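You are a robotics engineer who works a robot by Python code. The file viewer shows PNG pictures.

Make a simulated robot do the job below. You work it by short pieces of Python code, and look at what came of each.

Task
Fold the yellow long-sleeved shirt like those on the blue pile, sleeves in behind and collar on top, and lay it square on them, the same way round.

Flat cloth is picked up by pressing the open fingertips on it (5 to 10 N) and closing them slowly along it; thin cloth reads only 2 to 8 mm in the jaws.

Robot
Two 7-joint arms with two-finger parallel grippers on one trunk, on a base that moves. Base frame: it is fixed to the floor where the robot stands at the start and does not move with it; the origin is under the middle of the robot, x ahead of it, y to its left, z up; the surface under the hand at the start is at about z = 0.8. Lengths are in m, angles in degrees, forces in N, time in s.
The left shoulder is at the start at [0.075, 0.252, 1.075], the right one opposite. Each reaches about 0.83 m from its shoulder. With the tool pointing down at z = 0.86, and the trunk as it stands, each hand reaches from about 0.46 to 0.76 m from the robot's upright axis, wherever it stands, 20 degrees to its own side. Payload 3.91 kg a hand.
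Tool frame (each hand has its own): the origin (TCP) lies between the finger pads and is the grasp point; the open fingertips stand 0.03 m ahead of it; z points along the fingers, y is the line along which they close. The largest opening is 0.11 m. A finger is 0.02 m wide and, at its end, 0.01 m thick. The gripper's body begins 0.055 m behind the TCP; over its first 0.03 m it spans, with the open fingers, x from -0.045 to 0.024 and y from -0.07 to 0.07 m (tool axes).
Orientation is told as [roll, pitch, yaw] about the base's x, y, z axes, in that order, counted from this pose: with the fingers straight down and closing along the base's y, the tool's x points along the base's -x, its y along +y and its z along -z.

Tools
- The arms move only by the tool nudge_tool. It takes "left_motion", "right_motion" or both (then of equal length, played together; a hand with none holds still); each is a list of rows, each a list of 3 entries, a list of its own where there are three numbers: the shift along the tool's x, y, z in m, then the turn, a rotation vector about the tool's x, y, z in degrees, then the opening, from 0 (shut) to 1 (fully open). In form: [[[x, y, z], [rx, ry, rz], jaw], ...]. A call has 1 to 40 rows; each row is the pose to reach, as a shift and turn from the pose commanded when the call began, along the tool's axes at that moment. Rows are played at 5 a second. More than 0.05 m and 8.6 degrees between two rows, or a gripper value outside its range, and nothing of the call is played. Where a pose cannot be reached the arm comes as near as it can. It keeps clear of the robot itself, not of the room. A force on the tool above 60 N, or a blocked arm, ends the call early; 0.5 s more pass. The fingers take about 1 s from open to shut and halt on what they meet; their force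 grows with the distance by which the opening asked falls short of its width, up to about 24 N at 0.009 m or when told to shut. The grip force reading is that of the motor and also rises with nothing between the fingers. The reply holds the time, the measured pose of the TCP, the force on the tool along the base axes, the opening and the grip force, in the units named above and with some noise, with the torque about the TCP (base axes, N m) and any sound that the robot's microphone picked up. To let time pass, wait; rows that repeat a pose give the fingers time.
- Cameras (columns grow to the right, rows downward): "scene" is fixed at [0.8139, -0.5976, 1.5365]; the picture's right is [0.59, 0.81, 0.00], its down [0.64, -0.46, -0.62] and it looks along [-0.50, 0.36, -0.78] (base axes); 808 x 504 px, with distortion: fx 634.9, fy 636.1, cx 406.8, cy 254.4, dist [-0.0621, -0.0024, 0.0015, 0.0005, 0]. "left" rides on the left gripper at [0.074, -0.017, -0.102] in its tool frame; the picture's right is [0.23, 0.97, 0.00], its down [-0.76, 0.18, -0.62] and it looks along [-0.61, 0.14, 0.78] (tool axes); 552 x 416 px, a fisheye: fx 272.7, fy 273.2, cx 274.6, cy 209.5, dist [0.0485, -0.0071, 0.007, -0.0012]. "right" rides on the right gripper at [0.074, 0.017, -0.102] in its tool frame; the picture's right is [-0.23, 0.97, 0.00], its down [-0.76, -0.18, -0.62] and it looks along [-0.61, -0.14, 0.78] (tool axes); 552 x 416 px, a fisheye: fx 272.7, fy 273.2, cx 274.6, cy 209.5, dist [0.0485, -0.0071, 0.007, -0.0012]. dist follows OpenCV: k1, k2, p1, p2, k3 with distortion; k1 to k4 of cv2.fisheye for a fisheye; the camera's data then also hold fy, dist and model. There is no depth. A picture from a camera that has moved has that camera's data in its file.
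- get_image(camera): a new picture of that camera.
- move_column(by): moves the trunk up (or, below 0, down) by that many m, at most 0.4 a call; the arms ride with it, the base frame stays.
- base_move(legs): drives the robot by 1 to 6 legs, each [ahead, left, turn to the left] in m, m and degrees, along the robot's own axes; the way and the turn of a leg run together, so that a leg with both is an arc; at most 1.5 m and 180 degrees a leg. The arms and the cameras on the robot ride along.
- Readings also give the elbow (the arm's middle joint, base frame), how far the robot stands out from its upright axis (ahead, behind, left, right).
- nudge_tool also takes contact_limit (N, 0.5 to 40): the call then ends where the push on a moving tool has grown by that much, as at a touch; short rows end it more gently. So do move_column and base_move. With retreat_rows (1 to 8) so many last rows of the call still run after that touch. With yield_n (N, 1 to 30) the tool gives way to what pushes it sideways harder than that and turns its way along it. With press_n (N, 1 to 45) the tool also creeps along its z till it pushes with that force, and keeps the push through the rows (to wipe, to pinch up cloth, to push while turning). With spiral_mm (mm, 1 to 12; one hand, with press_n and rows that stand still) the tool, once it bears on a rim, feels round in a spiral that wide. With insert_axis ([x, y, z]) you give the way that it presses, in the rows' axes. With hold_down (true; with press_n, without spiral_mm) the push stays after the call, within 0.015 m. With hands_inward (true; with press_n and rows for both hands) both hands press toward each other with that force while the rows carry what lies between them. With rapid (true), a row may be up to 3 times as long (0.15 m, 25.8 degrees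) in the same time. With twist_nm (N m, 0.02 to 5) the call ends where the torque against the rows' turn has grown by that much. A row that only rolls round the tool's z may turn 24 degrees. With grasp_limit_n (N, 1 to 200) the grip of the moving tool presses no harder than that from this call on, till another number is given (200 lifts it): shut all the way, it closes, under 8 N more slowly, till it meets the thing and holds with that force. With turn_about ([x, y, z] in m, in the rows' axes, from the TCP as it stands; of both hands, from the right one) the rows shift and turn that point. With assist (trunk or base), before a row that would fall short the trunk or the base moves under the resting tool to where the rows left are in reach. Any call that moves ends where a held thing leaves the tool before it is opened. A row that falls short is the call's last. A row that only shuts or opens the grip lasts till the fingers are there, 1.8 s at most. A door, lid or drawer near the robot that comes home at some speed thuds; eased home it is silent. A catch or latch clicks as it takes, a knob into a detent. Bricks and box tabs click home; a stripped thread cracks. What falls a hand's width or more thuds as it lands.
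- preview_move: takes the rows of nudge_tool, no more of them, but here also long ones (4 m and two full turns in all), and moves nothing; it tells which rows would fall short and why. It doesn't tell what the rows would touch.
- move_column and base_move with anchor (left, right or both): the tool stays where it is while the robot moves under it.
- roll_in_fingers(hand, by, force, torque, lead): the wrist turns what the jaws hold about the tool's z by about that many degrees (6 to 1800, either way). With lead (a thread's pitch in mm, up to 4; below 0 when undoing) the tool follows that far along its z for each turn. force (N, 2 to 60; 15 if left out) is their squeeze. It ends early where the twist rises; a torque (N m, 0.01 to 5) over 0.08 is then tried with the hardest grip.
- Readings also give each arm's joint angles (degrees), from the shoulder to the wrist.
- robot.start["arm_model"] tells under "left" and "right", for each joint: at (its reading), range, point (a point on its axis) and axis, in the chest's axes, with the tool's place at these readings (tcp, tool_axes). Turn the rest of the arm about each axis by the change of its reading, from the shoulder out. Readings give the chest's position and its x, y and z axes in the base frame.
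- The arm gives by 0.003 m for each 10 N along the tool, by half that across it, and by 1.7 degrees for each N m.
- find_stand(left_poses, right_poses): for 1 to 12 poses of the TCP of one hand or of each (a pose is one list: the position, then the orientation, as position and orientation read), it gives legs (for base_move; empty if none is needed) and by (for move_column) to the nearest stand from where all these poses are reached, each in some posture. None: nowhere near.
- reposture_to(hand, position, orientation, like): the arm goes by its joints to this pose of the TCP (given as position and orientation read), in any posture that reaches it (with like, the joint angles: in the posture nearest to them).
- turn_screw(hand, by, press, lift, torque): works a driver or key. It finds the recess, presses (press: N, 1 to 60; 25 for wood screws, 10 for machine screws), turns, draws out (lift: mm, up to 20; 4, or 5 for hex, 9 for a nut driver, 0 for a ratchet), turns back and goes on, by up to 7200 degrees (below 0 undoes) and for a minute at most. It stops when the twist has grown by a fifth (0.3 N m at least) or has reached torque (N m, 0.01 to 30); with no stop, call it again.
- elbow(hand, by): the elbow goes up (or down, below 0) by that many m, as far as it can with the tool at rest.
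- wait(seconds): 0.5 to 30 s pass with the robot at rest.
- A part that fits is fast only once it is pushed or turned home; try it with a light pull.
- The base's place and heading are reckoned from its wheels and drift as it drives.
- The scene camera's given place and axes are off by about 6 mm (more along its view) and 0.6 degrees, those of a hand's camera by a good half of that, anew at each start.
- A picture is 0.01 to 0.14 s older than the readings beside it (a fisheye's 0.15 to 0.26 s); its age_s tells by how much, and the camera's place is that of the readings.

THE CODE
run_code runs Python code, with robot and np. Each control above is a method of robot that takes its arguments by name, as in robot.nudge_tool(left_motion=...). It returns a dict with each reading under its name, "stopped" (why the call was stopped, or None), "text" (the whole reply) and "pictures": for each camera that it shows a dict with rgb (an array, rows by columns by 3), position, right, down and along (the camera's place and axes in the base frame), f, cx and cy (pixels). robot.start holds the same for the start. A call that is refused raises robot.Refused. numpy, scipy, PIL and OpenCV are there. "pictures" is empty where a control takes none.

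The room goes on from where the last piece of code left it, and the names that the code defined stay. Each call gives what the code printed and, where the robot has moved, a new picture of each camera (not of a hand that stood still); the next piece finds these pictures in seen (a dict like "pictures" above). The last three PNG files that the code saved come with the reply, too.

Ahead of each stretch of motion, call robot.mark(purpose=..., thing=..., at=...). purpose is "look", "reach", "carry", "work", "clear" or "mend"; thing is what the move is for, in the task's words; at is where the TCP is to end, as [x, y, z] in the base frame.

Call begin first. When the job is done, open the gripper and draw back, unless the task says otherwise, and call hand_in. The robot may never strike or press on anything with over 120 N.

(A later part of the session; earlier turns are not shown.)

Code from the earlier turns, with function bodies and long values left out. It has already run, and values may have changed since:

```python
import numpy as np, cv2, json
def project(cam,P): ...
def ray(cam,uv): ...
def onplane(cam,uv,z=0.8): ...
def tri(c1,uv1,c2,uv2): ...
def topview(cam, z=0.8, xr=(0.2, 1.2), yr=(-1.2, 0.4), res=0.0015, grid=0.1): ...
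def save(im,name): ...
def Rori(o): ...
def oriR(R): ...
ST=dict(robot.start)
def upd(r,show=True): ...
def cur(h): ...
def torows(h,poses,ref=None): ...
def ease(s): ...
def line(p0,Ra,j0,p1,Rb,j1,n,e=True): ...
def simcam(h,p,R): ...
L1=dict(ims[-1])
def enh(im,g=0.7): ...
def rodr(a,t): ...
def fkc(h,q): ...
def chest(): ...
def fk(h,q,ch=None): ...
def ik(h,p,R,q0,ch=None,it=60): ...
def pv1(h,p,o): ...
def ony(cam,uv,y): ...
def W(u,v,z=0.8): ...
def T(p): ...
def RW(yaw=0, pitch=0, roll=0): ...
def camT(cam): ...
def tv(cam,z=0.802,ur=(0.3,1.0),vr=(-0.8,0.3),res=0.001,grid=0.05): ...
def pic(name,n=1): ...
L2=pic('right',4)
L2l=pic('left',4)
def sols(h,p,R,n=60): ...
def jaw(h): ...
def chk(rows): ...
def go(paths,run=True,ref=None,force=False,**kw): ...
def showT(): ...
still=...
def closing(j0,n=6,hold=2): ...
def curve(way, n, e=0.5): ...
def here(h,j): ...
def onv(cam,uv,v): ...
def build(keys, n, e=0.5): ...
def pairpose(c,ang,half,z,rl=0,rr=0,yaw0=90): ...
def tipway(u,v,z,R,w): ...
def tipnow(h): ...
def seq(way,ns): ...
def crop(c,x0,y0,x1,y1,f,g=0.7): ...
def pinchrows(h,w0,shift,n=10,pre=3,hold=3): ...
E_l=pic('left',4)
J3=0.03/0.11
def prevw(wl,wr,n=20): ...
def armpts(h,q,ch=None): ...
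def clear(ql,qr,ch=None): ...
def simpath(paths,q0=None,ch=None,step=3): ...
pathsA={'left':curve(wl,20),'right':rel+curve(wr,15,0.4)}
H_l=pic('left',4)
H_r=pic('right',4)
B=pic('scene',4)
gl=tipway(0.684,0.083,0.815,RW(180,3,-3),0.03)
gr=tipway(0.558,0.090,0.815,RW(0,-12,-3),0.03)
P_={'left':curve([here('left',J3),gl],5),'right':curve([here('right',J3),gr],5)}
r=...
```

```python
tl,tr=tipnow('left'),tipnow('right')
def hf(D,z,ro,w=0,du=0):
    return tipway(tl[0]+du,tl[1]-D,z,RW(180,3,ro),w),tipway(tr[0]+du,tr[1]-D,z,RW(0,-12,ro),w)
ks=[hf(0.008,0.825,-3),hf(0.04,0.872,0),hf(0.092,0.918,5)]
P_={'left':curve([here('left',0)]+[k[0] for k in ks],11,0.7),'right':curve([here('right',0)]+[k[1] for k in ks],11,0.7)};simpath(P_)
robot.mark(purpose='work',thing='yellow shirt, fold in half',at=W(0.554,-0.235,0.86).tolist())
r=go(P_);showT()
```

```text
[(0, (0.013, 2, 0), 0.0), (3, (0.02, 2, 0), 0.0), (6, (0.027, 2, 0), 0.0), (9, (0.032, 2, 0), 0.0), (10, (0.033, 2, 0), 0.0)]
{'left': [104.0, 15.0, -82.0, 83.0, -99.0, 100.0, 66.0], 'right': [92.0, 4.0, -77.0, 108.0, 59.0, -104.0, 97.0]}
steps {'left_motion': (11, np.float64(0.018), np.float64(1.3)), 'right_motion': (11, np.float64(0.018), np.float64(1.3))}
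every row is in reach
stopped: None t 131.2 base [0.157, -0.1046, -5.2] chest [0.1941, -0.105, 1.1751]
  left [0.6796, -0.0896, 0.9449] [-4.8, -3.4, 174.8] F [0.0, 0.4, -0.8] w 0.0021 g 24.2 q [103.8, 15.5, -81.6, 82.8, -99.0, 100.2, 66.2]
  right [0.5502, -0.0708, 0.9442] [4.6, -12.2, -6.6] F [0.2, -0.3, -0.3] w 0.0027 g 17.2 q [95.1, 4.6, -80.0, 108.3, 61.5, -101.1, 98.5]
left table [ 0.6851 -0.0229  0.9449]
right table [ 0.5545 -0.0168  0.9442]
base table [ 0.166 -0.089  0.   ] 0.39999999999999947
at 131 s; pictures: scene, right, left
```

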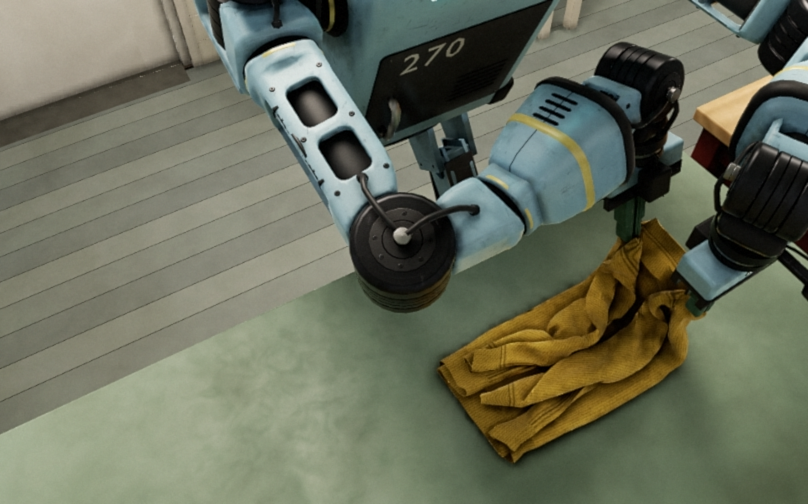

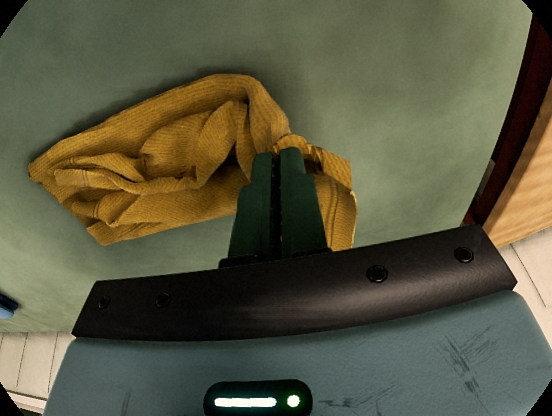

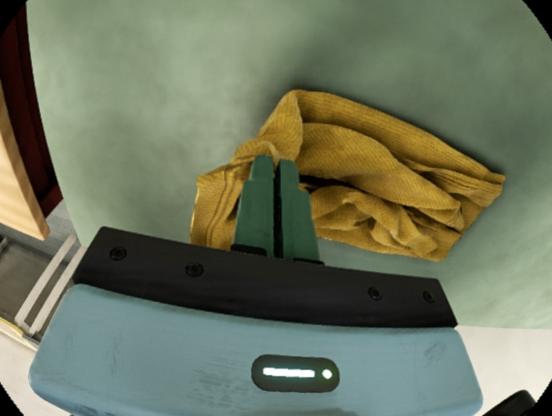

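```python
robot.mark(purpose='work',thing='yellow shirt, fold in half',at=W(0.554,-0.235,0.86).tolist())
r=upd(robot.base_move(legs=[[0.0,-0.16,0.0]]));showT();print(tipnow('left'),tipnow('right'))
B=pic('scene',3);save(enh(tv(B,0.81,(0.42,0.86),(-0.35,0.18),0.00045)),'c.png')
```

```text
stopped: None t 133.4 base [0.1428, -0.2616, -5.3] chest [0.18, -0.2622, 1.1752]
  left [0.6667, -0.248, 0.9447] [-4.7, -3.4, 174.7] F [-0.3, 0.4, 0.2] w 0.0021 g 23.7 q [103.8, 15.4, -81.6, 82.5, -99.0, 100.1, 66.0]
  right [0.5362, -0.2284, 0.9441] [4.6, -12.2, -6.7] F [0.1, 0.1, -0.3] w 0.0027 g 17.3 q [95.1, 4.5, -80.0, 108.3, 61.5, -101.1, 98.5]
left table [ 0.6877 -0.1818  0.9447]
right table [ 0.5559 -0.175   0.9441]
base table [ 0.168 -0.246  0.   ] 0.2999999999999998
[ 0.68593261 -0.17930904  0.91485351] [ 0.56229321 -0.17270178  0.91487197]
at 133 s; pictures: scene, right, left, c.png
```

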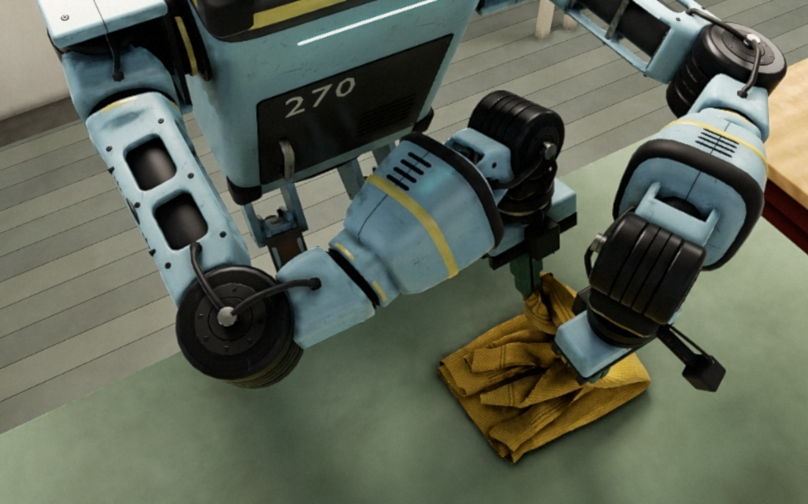

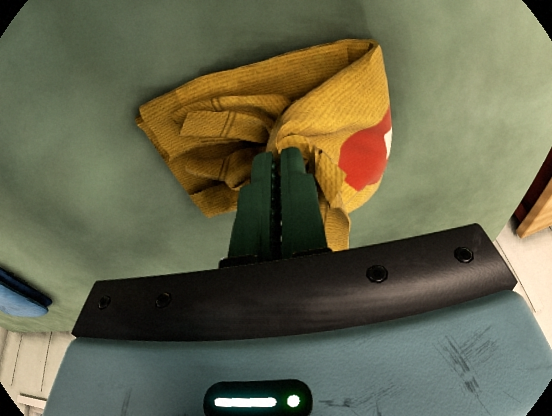

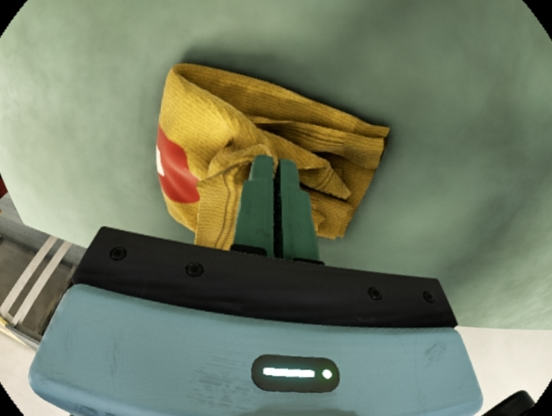

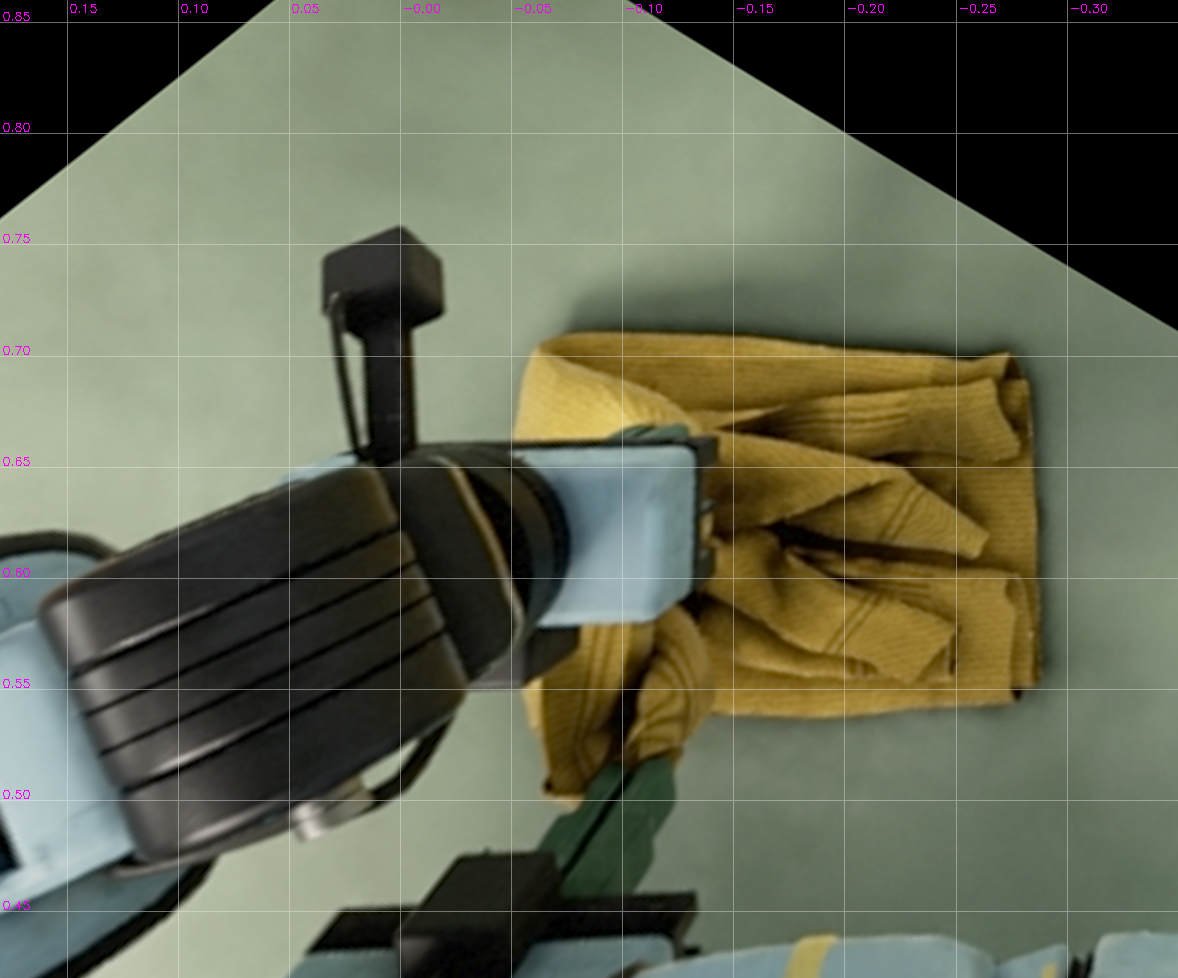

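```python
I_l=pic('left',3);I_r=pic('right',3)
save(np.hstack([enh(tv(I_l,0.806,(0.5,0.76),(-0.33,-0.03),0.0005,0.025)),enh(tv(I_r,0.806,(0.5,0.76),(-0.33,-0.03),0.0005,0.025))]),'a.png')
ks=[hf(0.285,0.885,16),hf(0.304,0.852,26),hf(0.308,0.838,30)]
P_={'left':curve([here('left',0)]+[k[0] for k in ks],10,0.7),'right':curve([here('right',0)]+[k[1] for k in ks],10,0.7)};simpath(P_)
go(P_,run=False)
```

```text
[(0, (0.035, 2, 0), 0.0), (3, (0.036, 2, 0), 0.0), (6, (0.03, 3, 13), 0.0), (9, (0.024, 3, 13), 0.0)]
{'left': [101.0, -13.0, -97.0, 49.0, -108.0, 107.0, 63.0], 'right': [77.0, 31.0, -78.0, 123.0, 48.0, -69.0, 91.0]}
steps {'left_motion': (10, np.float64(0.015), np.float64(3.4)), 'right_motion': (10, np.float64(0.014), np.float64(3.4))}
every row is in reach
at 133 s; pictures: scene, a.png
```

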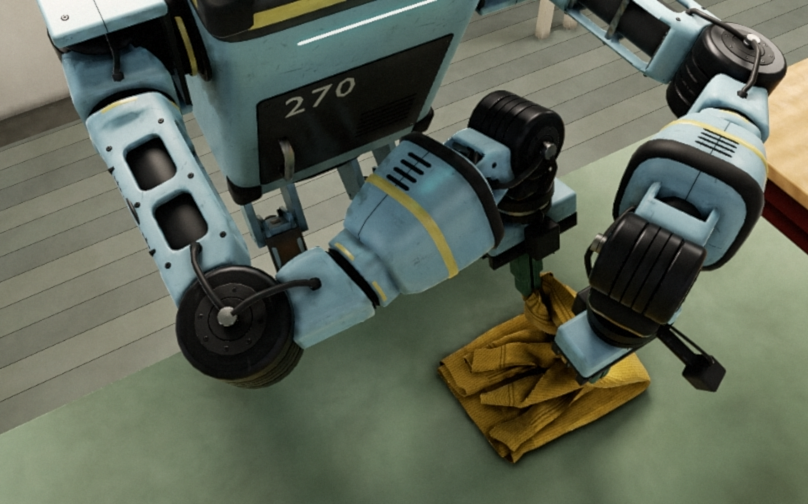

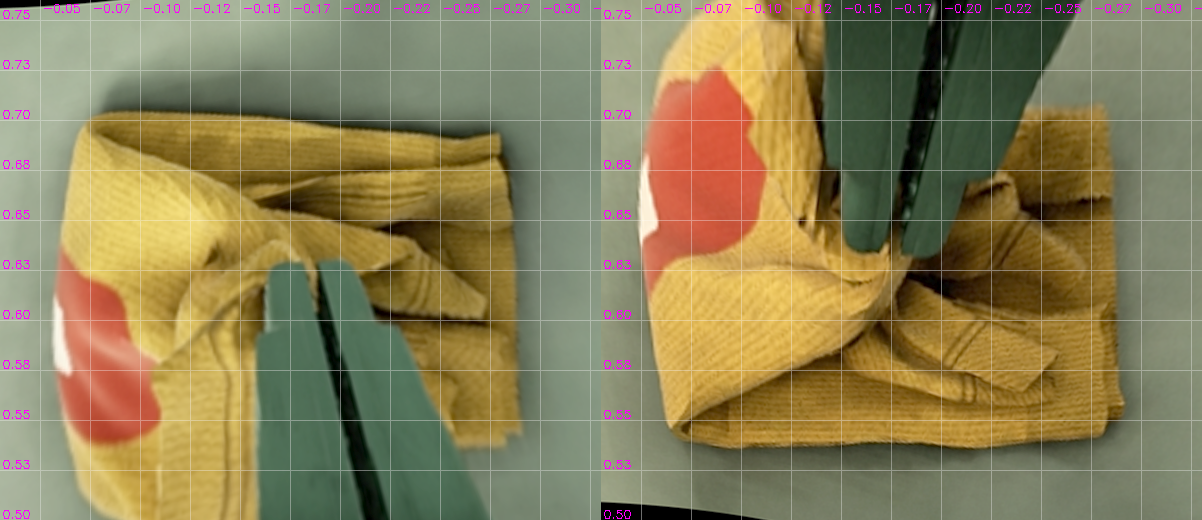

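```python
ks=[hf(0.283,0.885,16),hf(0.301,0.85,26),hf(0.304,0.833,30)]
P_={'left':curve([here('left',0)]+[k[0] for k in ks],10,0.7),'right':curve([here('right',0)]+[k[1] for k in ks],10,0.7)}
robot.mark(purpose='work',thing='yellow shirt, fold in half',at=W(0.554,-0.24,0.858).tolist())
r=go(P_);showT();print(tipnow('left'),tipnow('right'),clear(ST['left_joint angles'],ST['right_joint angles']))
```

```text
steps {'left_motion': (10, np.float64(0.015), np.float64(3.4)), 'right_motion': (10, np.float64(0.015), np.float64(3.5))}
every row is in reach
stopped: None t 135.9 base [0.1427, -0.262, -5.3] chest [0.1799, -0.2633, 1.1747]
  left [0.6572, -0.3137, 0.859] [-30.1, -2.5, 175.9] F [0.2, 0.7, -0.5] w 0.0021 g 23.9 q [102.1, -12.3, -100.6, 49.9, -104.3, 104.8, 64.0]
  right [0.528, -0.2932, 0.8585] [30.7, -10.5, -11.6] F [0.2, -0.3, -0.1] w 0.0027 g 17.7 q [76.4, 30.3, -79.0, 122.0, 47.1, -68.3, 90.7]
left table [ 0.6847 -0.2481  0.859 ]
right table [ 0.5541 -0.2403  0.8585]
base table [ 0.168 -0.247  0.   ] 0.2999999999999998
[ 0.68314963 -0.23306082  0.83307016] [ 0.56036748 -0.22553589  0.83313638] (0.029, 2, 0)
at 136 s; pictures: scene, right, left
```

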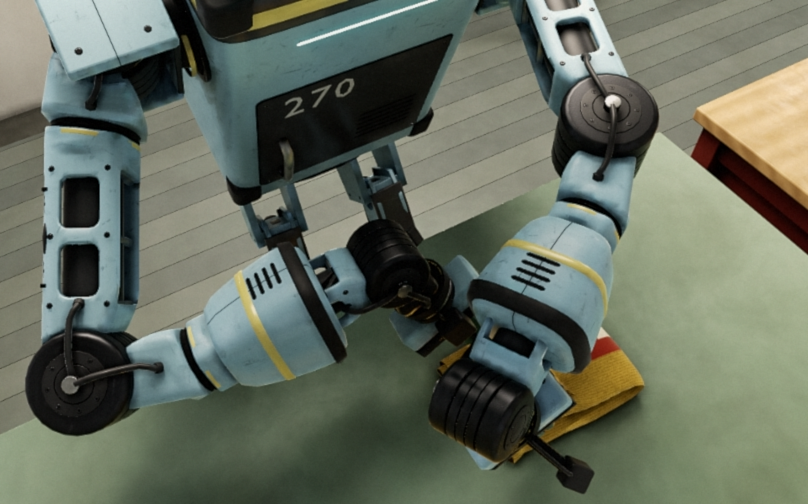

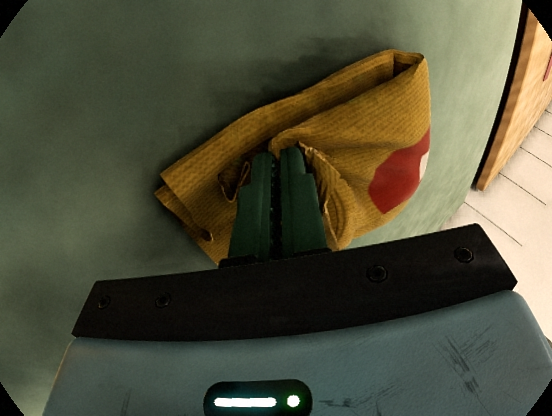

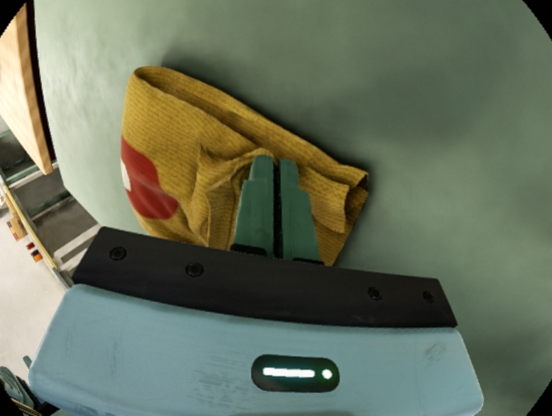

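```python
ks=[hf(0.304,0.834,20,0.02),hf(0.305,0.832,8,0.034),hf(0.39,0.828,0,0.034),hf(0.39,0.86,0,0.04),hf(0.355,0.90,0,0.045)]
ns=[3,2,8,2,3]
P_={'left':seq([here('left',0)]+[k[0] for k in ks],ns),'right':seq([here('right',0)]+[k[1] for k in ks],ns)};simpath(P_)
robot.mark(purpose='clear',thing='yellow shirt, collar',at=W(0.554,-0.276,0.93).tolist())
r=go(P_);showT()
I_l=pic('left',3);I_r=pic('right',3)
save(np.hstack([enh(tv(I_l,0.82,(0.5,0.76),(-0.33,-0.03),0.0005,0.025)),enh(tv(I_r,0.82,(0.5,0.76),(-0.33,-0.03),0.0005,0.025))]),'a.png')
```

```text
[(0, (0.031, 2, 0), 0.0), (3, (0.035, 2, 0), 0.0), (6, (0.035, 2, 0), 0.0), (9, (0.034, 2, 0), 0.0), (12, (0.032, 2, 0), 0.0), (15, (0.035, 2, 0), 0.0), (17, (0.036, 2, 0), 0.0)]
{'left': [105.0, 2.0, -85.0, 70.0, -97.0, 93.0, 68.0], 'right': [93.0, 20.0, -80.0, 121.0, 63.0, -103.0, 96.0]}
steps {'left_motion': (18, np.float64(0.018), np.float64(6.0)), 'right_motion': (18, np.float64(0.018), np.float64(6.0))}
every row is in reach
stopped: None t 140.3 base [0.1427, -0.262, -5.3] chest [0.18, -0.2638, 1.1753]
  left [0.6547, -0.3497, 0.9301] [0.1, -3.0, 174.3] F [-0.4, 0.3, -0.3] w 0.0438 g 0.0 q [104.6, 1.7, -84.9, 70.3, -97.3, 92.4, 67.7]
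  right [0.5248, -0.3296, 0.9293] [0.0, -12.0, -5.8] F [-0.5, -0.3, 0.0] w 0.0459 g 0.0 q [96.2, 20.2, -82.9, 121.0, 64.2, -100.8, 97.1]
left table [ 0.6857 -0.2841  0.9301]
right table [ 0.5545 -0.2768  0.9293]
base table [ 0.168 -0.247  0.   ] 0.2999999999999998
at 140 s; pictures: scene, right, left, a.png
```

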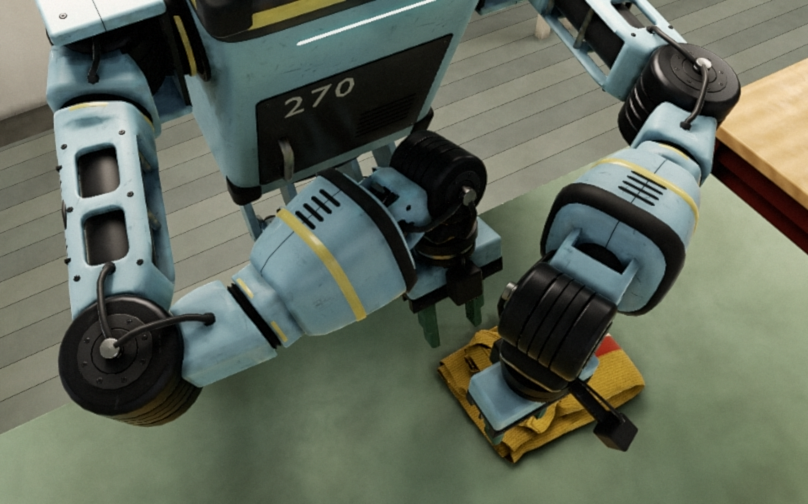

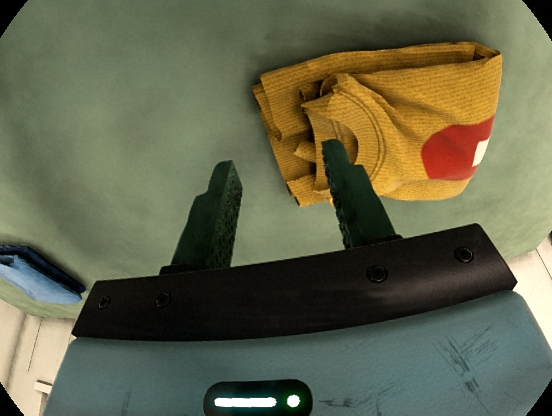

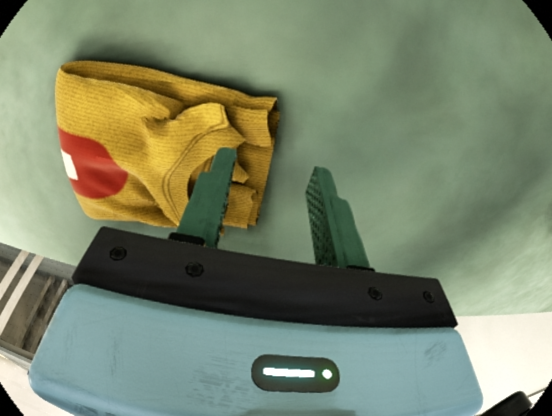

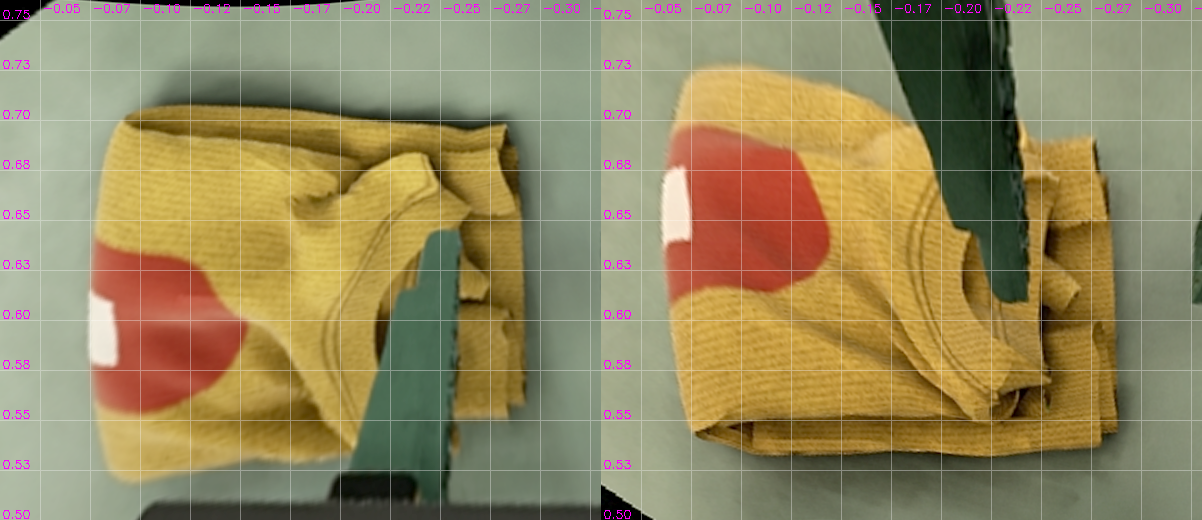

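```python
I_l=pic('left',6);I_r=pic('right',6);B=pic('scene',5)
save(crop(I_l,40,40,300,250,4.6),'a.png');save(crop(I_r,240,25,515,220,4.6),'b.png');save(crop(B,420,310,660,475,5),'c.png')
for name,a,b in(('print top',(127,180),(421,150)),('white corner far',(69,151),(472,165)),('white corner near',(77,178),(478,141)),('far hem corner',(276,97),(299,206)),('near hem',(250,227),(262,74))):
    p,e=tri(I_l,a,I_r,b);print(name,T(p).round(3),round(e,4))
```

```text
print top [ 0.612 -0.165  0.849] 0.0058
white corner far [ 0.635 -0.11   0.853] 0.0079
white corner near [ 0.607 -0.112  0.853] 0.0072
far hem corner [ 0.697 -0.28   0.815] 0.0061
near hem [ 0.542 -0.284  0.808] 0.0096
at 140 s; pictures: a.png, b.png, c.png
```

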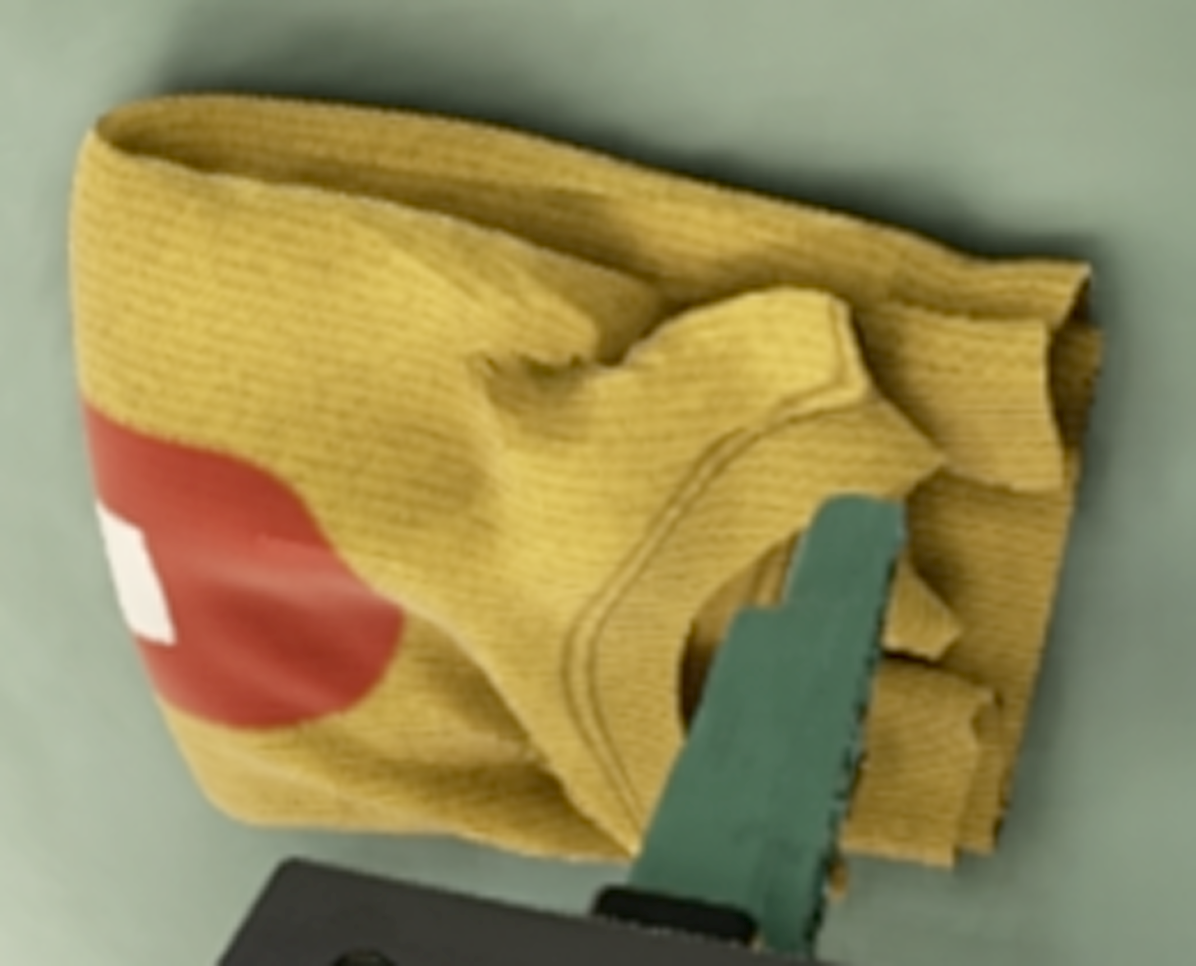

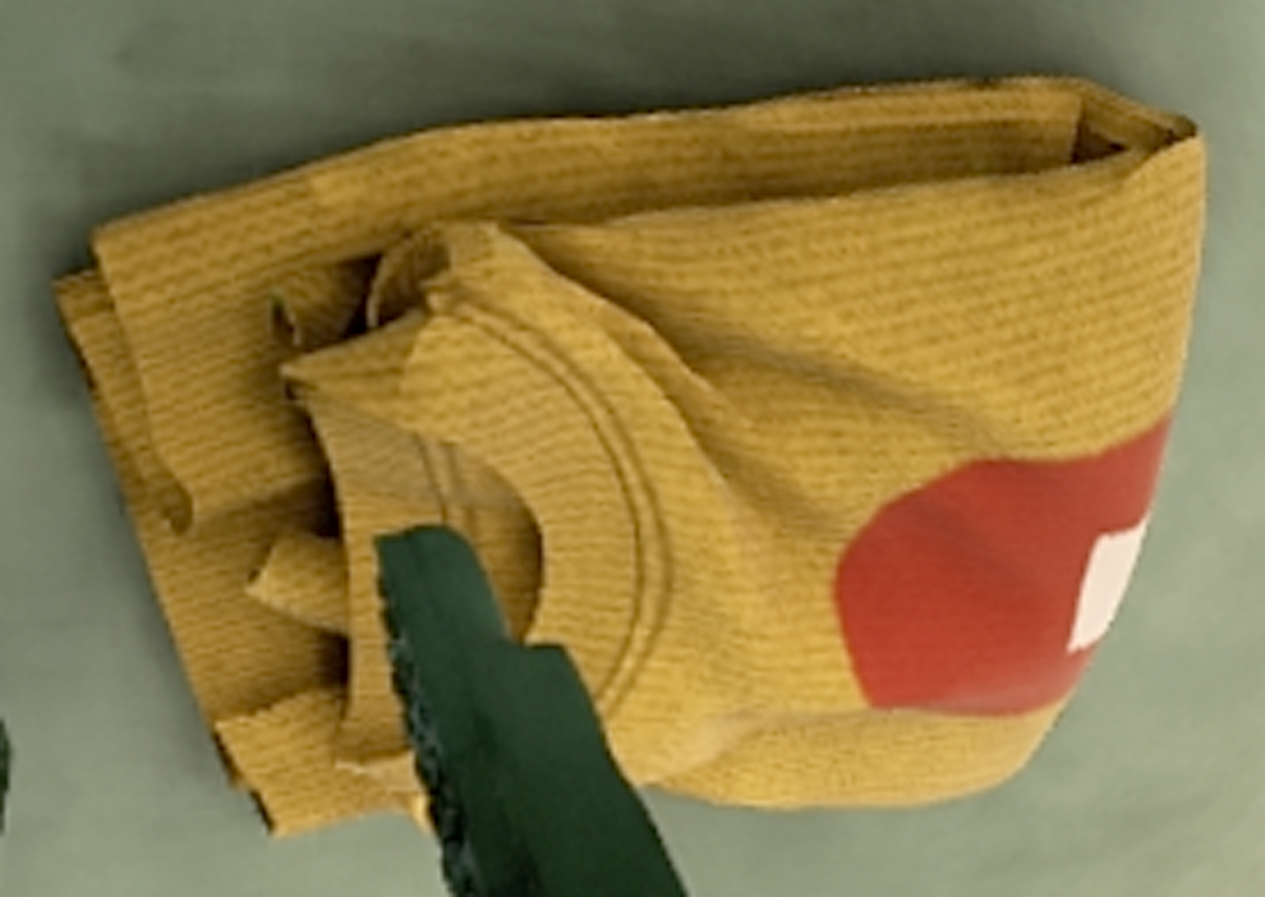

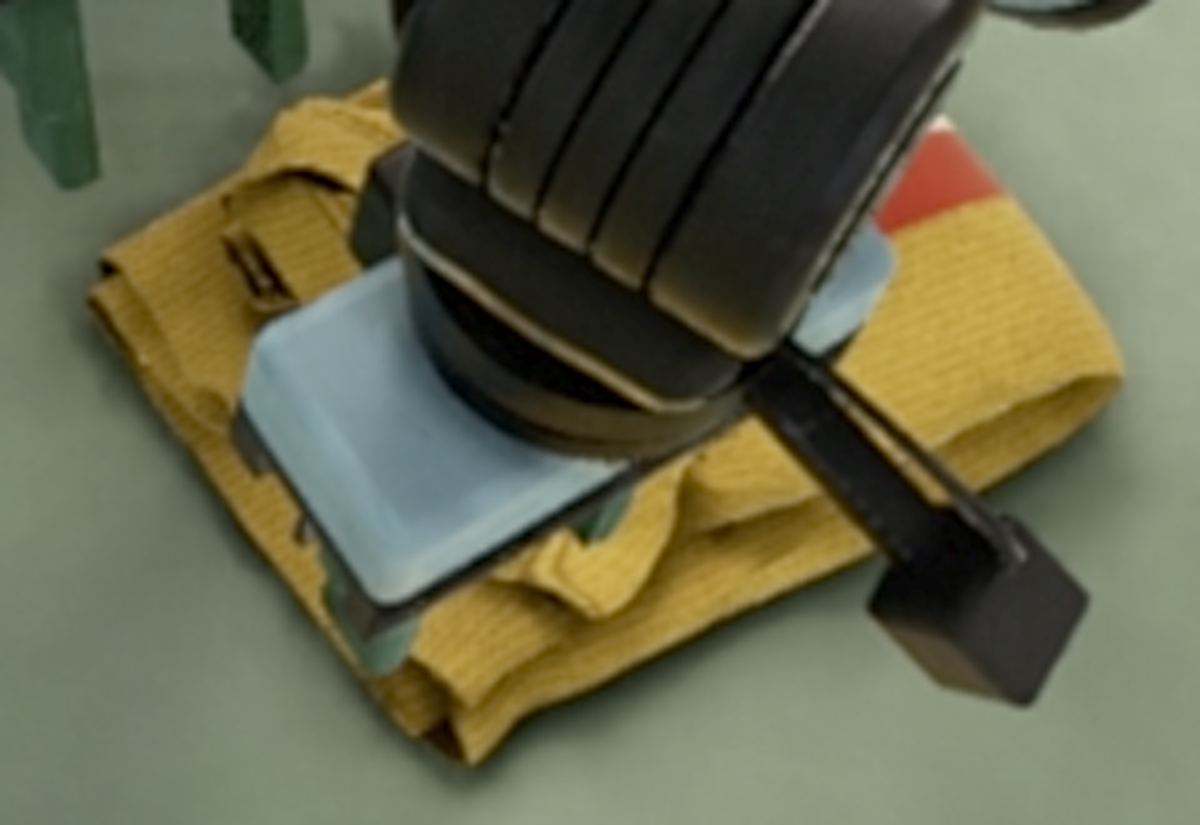

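```python
def sweep(c1,c2,ur,vr,zs,res=0.001,win=15):
    best=None
    for z in zs:
        a=cv2.cvtColor(tv(c1,z,ur,vr,res,0),cv2.COLOR_RGB2GRAY).astype(np.float32);b=cv2.cvtColor(tv(c2,z,ur,vr,res,0),cv2.COLOR_RGB2GRAY).astype(np.float32)
        a=cv2.GaussianBlur(a,(0,0),1.2);b=cv2.GaussianBlur(b,(0,0),1.2)
        bl=lambda x:cv2.blur(x,(win,win));ma,mb=bl(a),bl(b)
        n=(bl(a*b)-ma*mb)/np.sqrt(np.maximum(bl(a*a)-ma*ma,1)*np.maximum(bl(b*b)-mb*mb,1))
        if best is None: best=n.copy();Z=np.full_like(n,z)
        m=n>best;best[m]=n[m];Z[m]=z
    return Z,best
rows_=[]
for z in(0.82,0.835,0.85,0.865):
    a=enh(tv(L1,z,(0.6,0.87),(-0.98,-0.70),0.0009,0.05));b=enh(tv(L2,z,(0.6,0.87),(-0.98,-0.70),0.0009,0.05));c=enh(tv(L2l,z,(0.6,0.87),(-0.98,-0.70),0.0009,0.05))
    rows_.append(np.vstack([a,b,c]))
save(np.hstack(rows_),'a.png')
save(crop(I_r,0,235,100,315,10),'b.png');save(crop(E_l if False else L2l,0,70,70,190,8),'c.png')
```

```text
at 140 s; pictures: a.png, b.png, c.png
```

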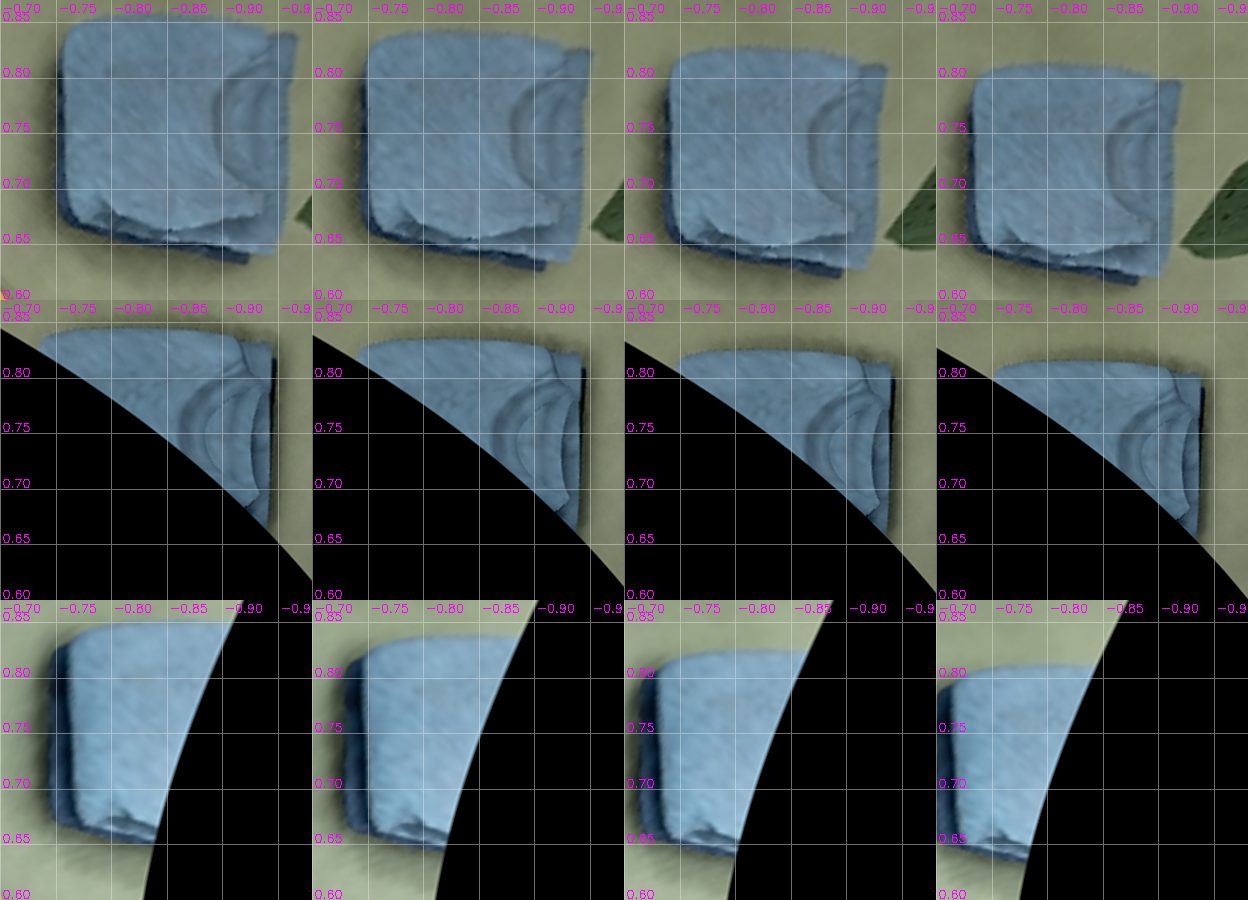

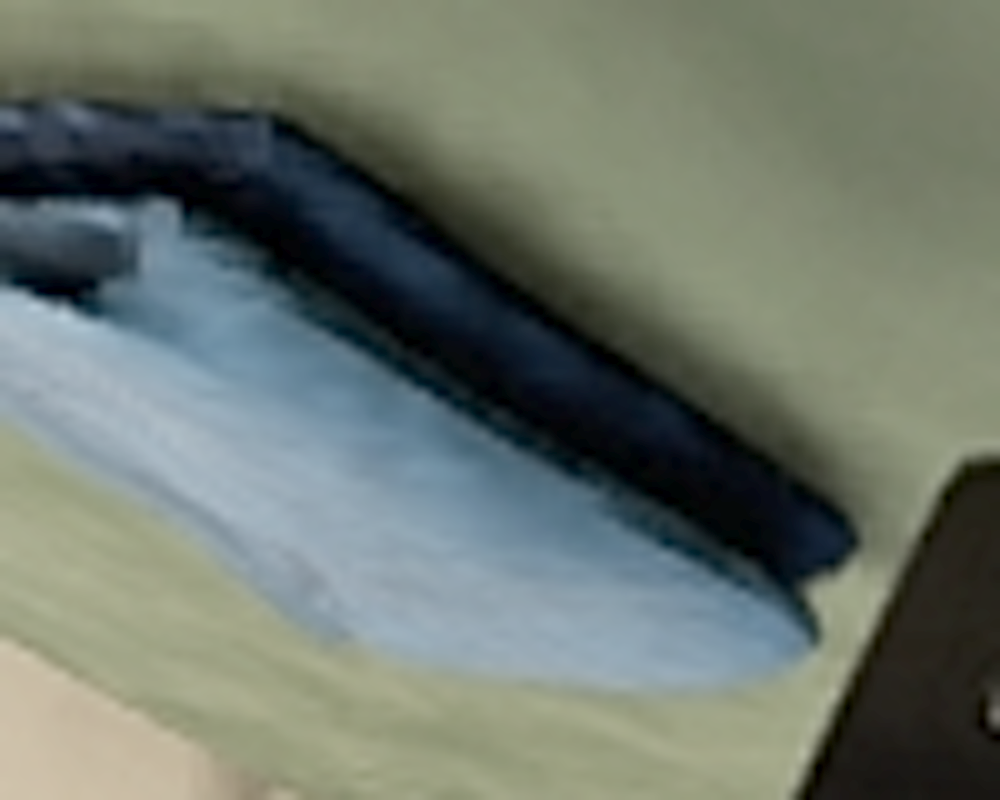

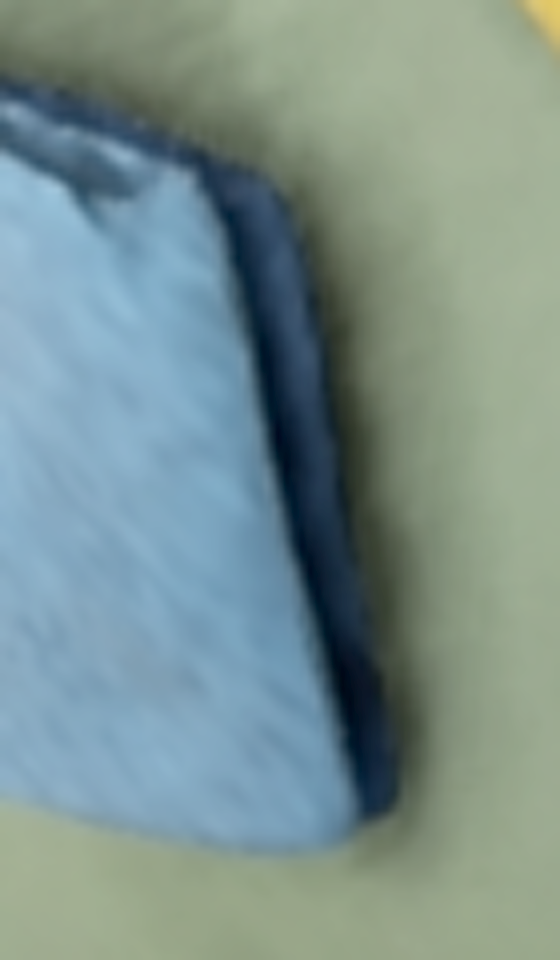

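```python
fl=lambda x,y:(40+x/4.6-0.4,40+y/4.6-0.4);fr=lambda x,y:(240+x/4.6-0.4,25+y/4.6-0.4);fs=lambda x,y:(420+x/5-0.4,310+y/5-0.4)
def tT(c1,a,c2,b,name): p,e=tri(c1,a,c2,b);print(name,T(p).round(3),round(e,4))
tT(I_l,fl(945,462),I_r,fr(338,765),'far neck tip LR')
tT(I_l,fl(945,462),B,fs(492,578),'far neck tip LS')
tT(I_l,fl(958,632),I_r,fr(247,590),'far cuff tip LR')
tT(I_l,fl(835,293),B,fs(598,615),'far shoulder LS')
tT(I_l,fl(1090,265),B,fs(470,765),'far hem corner LS')
tT(I_l,fl(1060,490),I_r,fr(217,722),'far flap edge LR')
tT(I_l,fl(995,695),I_r,fr(188,525),'near flap edge LR')
tT(I_l,fl(838,895),I_r,fr(283,372),'near neck tip? LR')
tT(I_l,fl(680,680),I_r,fr(543,560),'front neckline low LR')
tT(I_r,fr(275,297),B,fs(226,238),'near cuff RS')
tT(I_r,fr(93,237),B,fs(103,260),'near hem corner RS')
for z in(0.825,0.835,0.845):
    print(z,'near neck tip',onplane(camT(I_r),[fr(283,372)],z).round(3),'base',onplane(camT(I_r),[fr(430,295)],z).round(3),'shoulder',onplane(camT(I_r),[fr(450,228)],z).round(3))
save(np.hstack([enh(tv(I_l,0.835,(0.5,0.73),(-0.31,-0.07),0.0004,0.025)),enh(tv(I_r,0.835,(0.5,0.73),(-0.31,-0.07),0.0004,0.025))]),'a.png')
```

```text
far neck tip LR [ 0.66  -0.262  0.829] 0.0074
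far neck tip LS [ 0.684 -0.266  0.875] 0.0006
far cuff tip LR [ 0.617 -0.272  0.819] 0.005
far shoulder LS [ 0.7   -0.247  0.862] 0.0001
far hem corner LS [ 0.706 -0.282  0.837] 0.0041
far flap edge LR [ 0.653 -0.285  0.817] 0.0053
near flap edge LR [ 0.601 -0.281  0.816] 0.0073
near neck tip? LR [ 0.558 -0.257  0.841] 0.0039
front neckline low LR [ 0.607 -0.218  0.838] 0.0069
near cuff RS [ 0.559 -0.251  0.817] 0.0046
near hem corner RS [ 0.544 -0.279  0.808] 0.0044
0.825 near neck tip [[ 0.567 -0.255  0.825]] base [[ 0.558 -0.229  0.825]] shoulder [[ 0.547 -0.224  0.825]]
0.835 near neck tip [[ 0.562 -0.255  0.835]] base [[ 0.553 -0.23   0.835]] shoulder [[ 0.542 -0.226  0.835]]
0.845 near neck tip [[ 0.556 -0.255  0.845]] base [[ 0.548 -0.232  0.845]] shoulder [[ 0.538 -0.228  0.845]]
at 140 s; pictures: a.png
```

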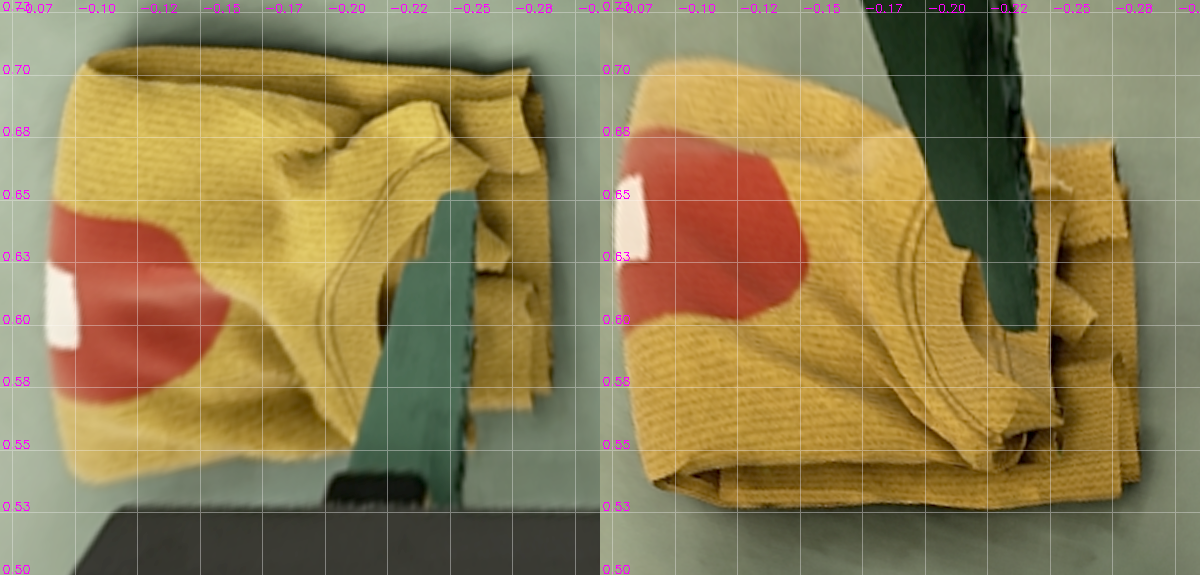

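```python
def two(vl,vr,z,w,ul=0.684,ur=0.553,ro=0,zl=None,wl=None):
    return tipway(ul,vl,z if zl is None else zl,RW(180,3,ro),w if wl is None else wl),tipway(ur,vr,z,RW(0,-10,ro),w)
def both(ks,ns,j=None):
    return {'left':seq([here('left',jaw('left') if j is None else j)]+[k[0] for k in ks],ns),'right':seq([here('right',jaw('right') if j is None else j)]+[k[1] for k in ks],ns)}
ks=[two(-0.24,-0.24,0.868,0.05,wl=0.046),two(-0.234,-0.236,0.845,0.05,wl=0.046),two(-0.234,-0.236,0.825,0.05,wl=0.046)]
P_=both(ks,[3,2,3]);simpath(P_)
robot.mark(purpose='mend',thing='yellow shirt, collar short of the hem',at=W(0.548,-0.236,0.855).tolist())
r=go(P_);showT()
I2_l=pic('left',3);I2_r=pic('right',3)
save(crop(I2_l,130,70,400,260,4),'a.png');save(crop(I2_r,150,60,420,260,4),'b.png')
```

```text
[(0, (0.038, 2, 0), 0.0), (3, (0.04, 2, 0), 0.0), (6, (0.039, 2, 0), 0.0), (7, (0.039, 2, 0), 0.0)]
{'left': [98.0, 9.0, -89.0, 75.0, -102.0, 86.0, 65.0], 'right': [90.0, 14.0, -90.0, 112.0, 57.0, -95.0, 97.0]}
steps {'left_motion': (8, np.float64(0.018), np.float64(0.0)), 'right_motion': (8, np.float64(0.016), np.float64(0.7))}
every row is in reach
stopped: None t 142.7 base [0.1427, -0.262, -5.3] chest [0.18, -0.2635, 1.1752]
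  left [0.6587, -0.2994, 0.8551] [0.0, -2.9, 174.3] F [-0.2, 0.1, -0.2] w 0.0458 g 0.0 q [98.2, 9.2, -88.5, 74.9, -101.9, 86.2, 65.5]
  right [0.5219, -0.2882, 0.8545] [-0.1, -9.8, -5.4] F [-0.1, -0.2, 0.4] w 0.0489 g 0.0 q [90.1, 13.6, -89.7, 111.5, 56.9, -94.7, 96.6]
left table [ 0.6848 -0.2337  0.8551]
right table [ 0.5475 -0.2359  0.8545]
base table [ 0.168 -0.247  0.   ] 0.2999999999999998
at 143 s; pictures: scene, right, left, a.png, b.png
```

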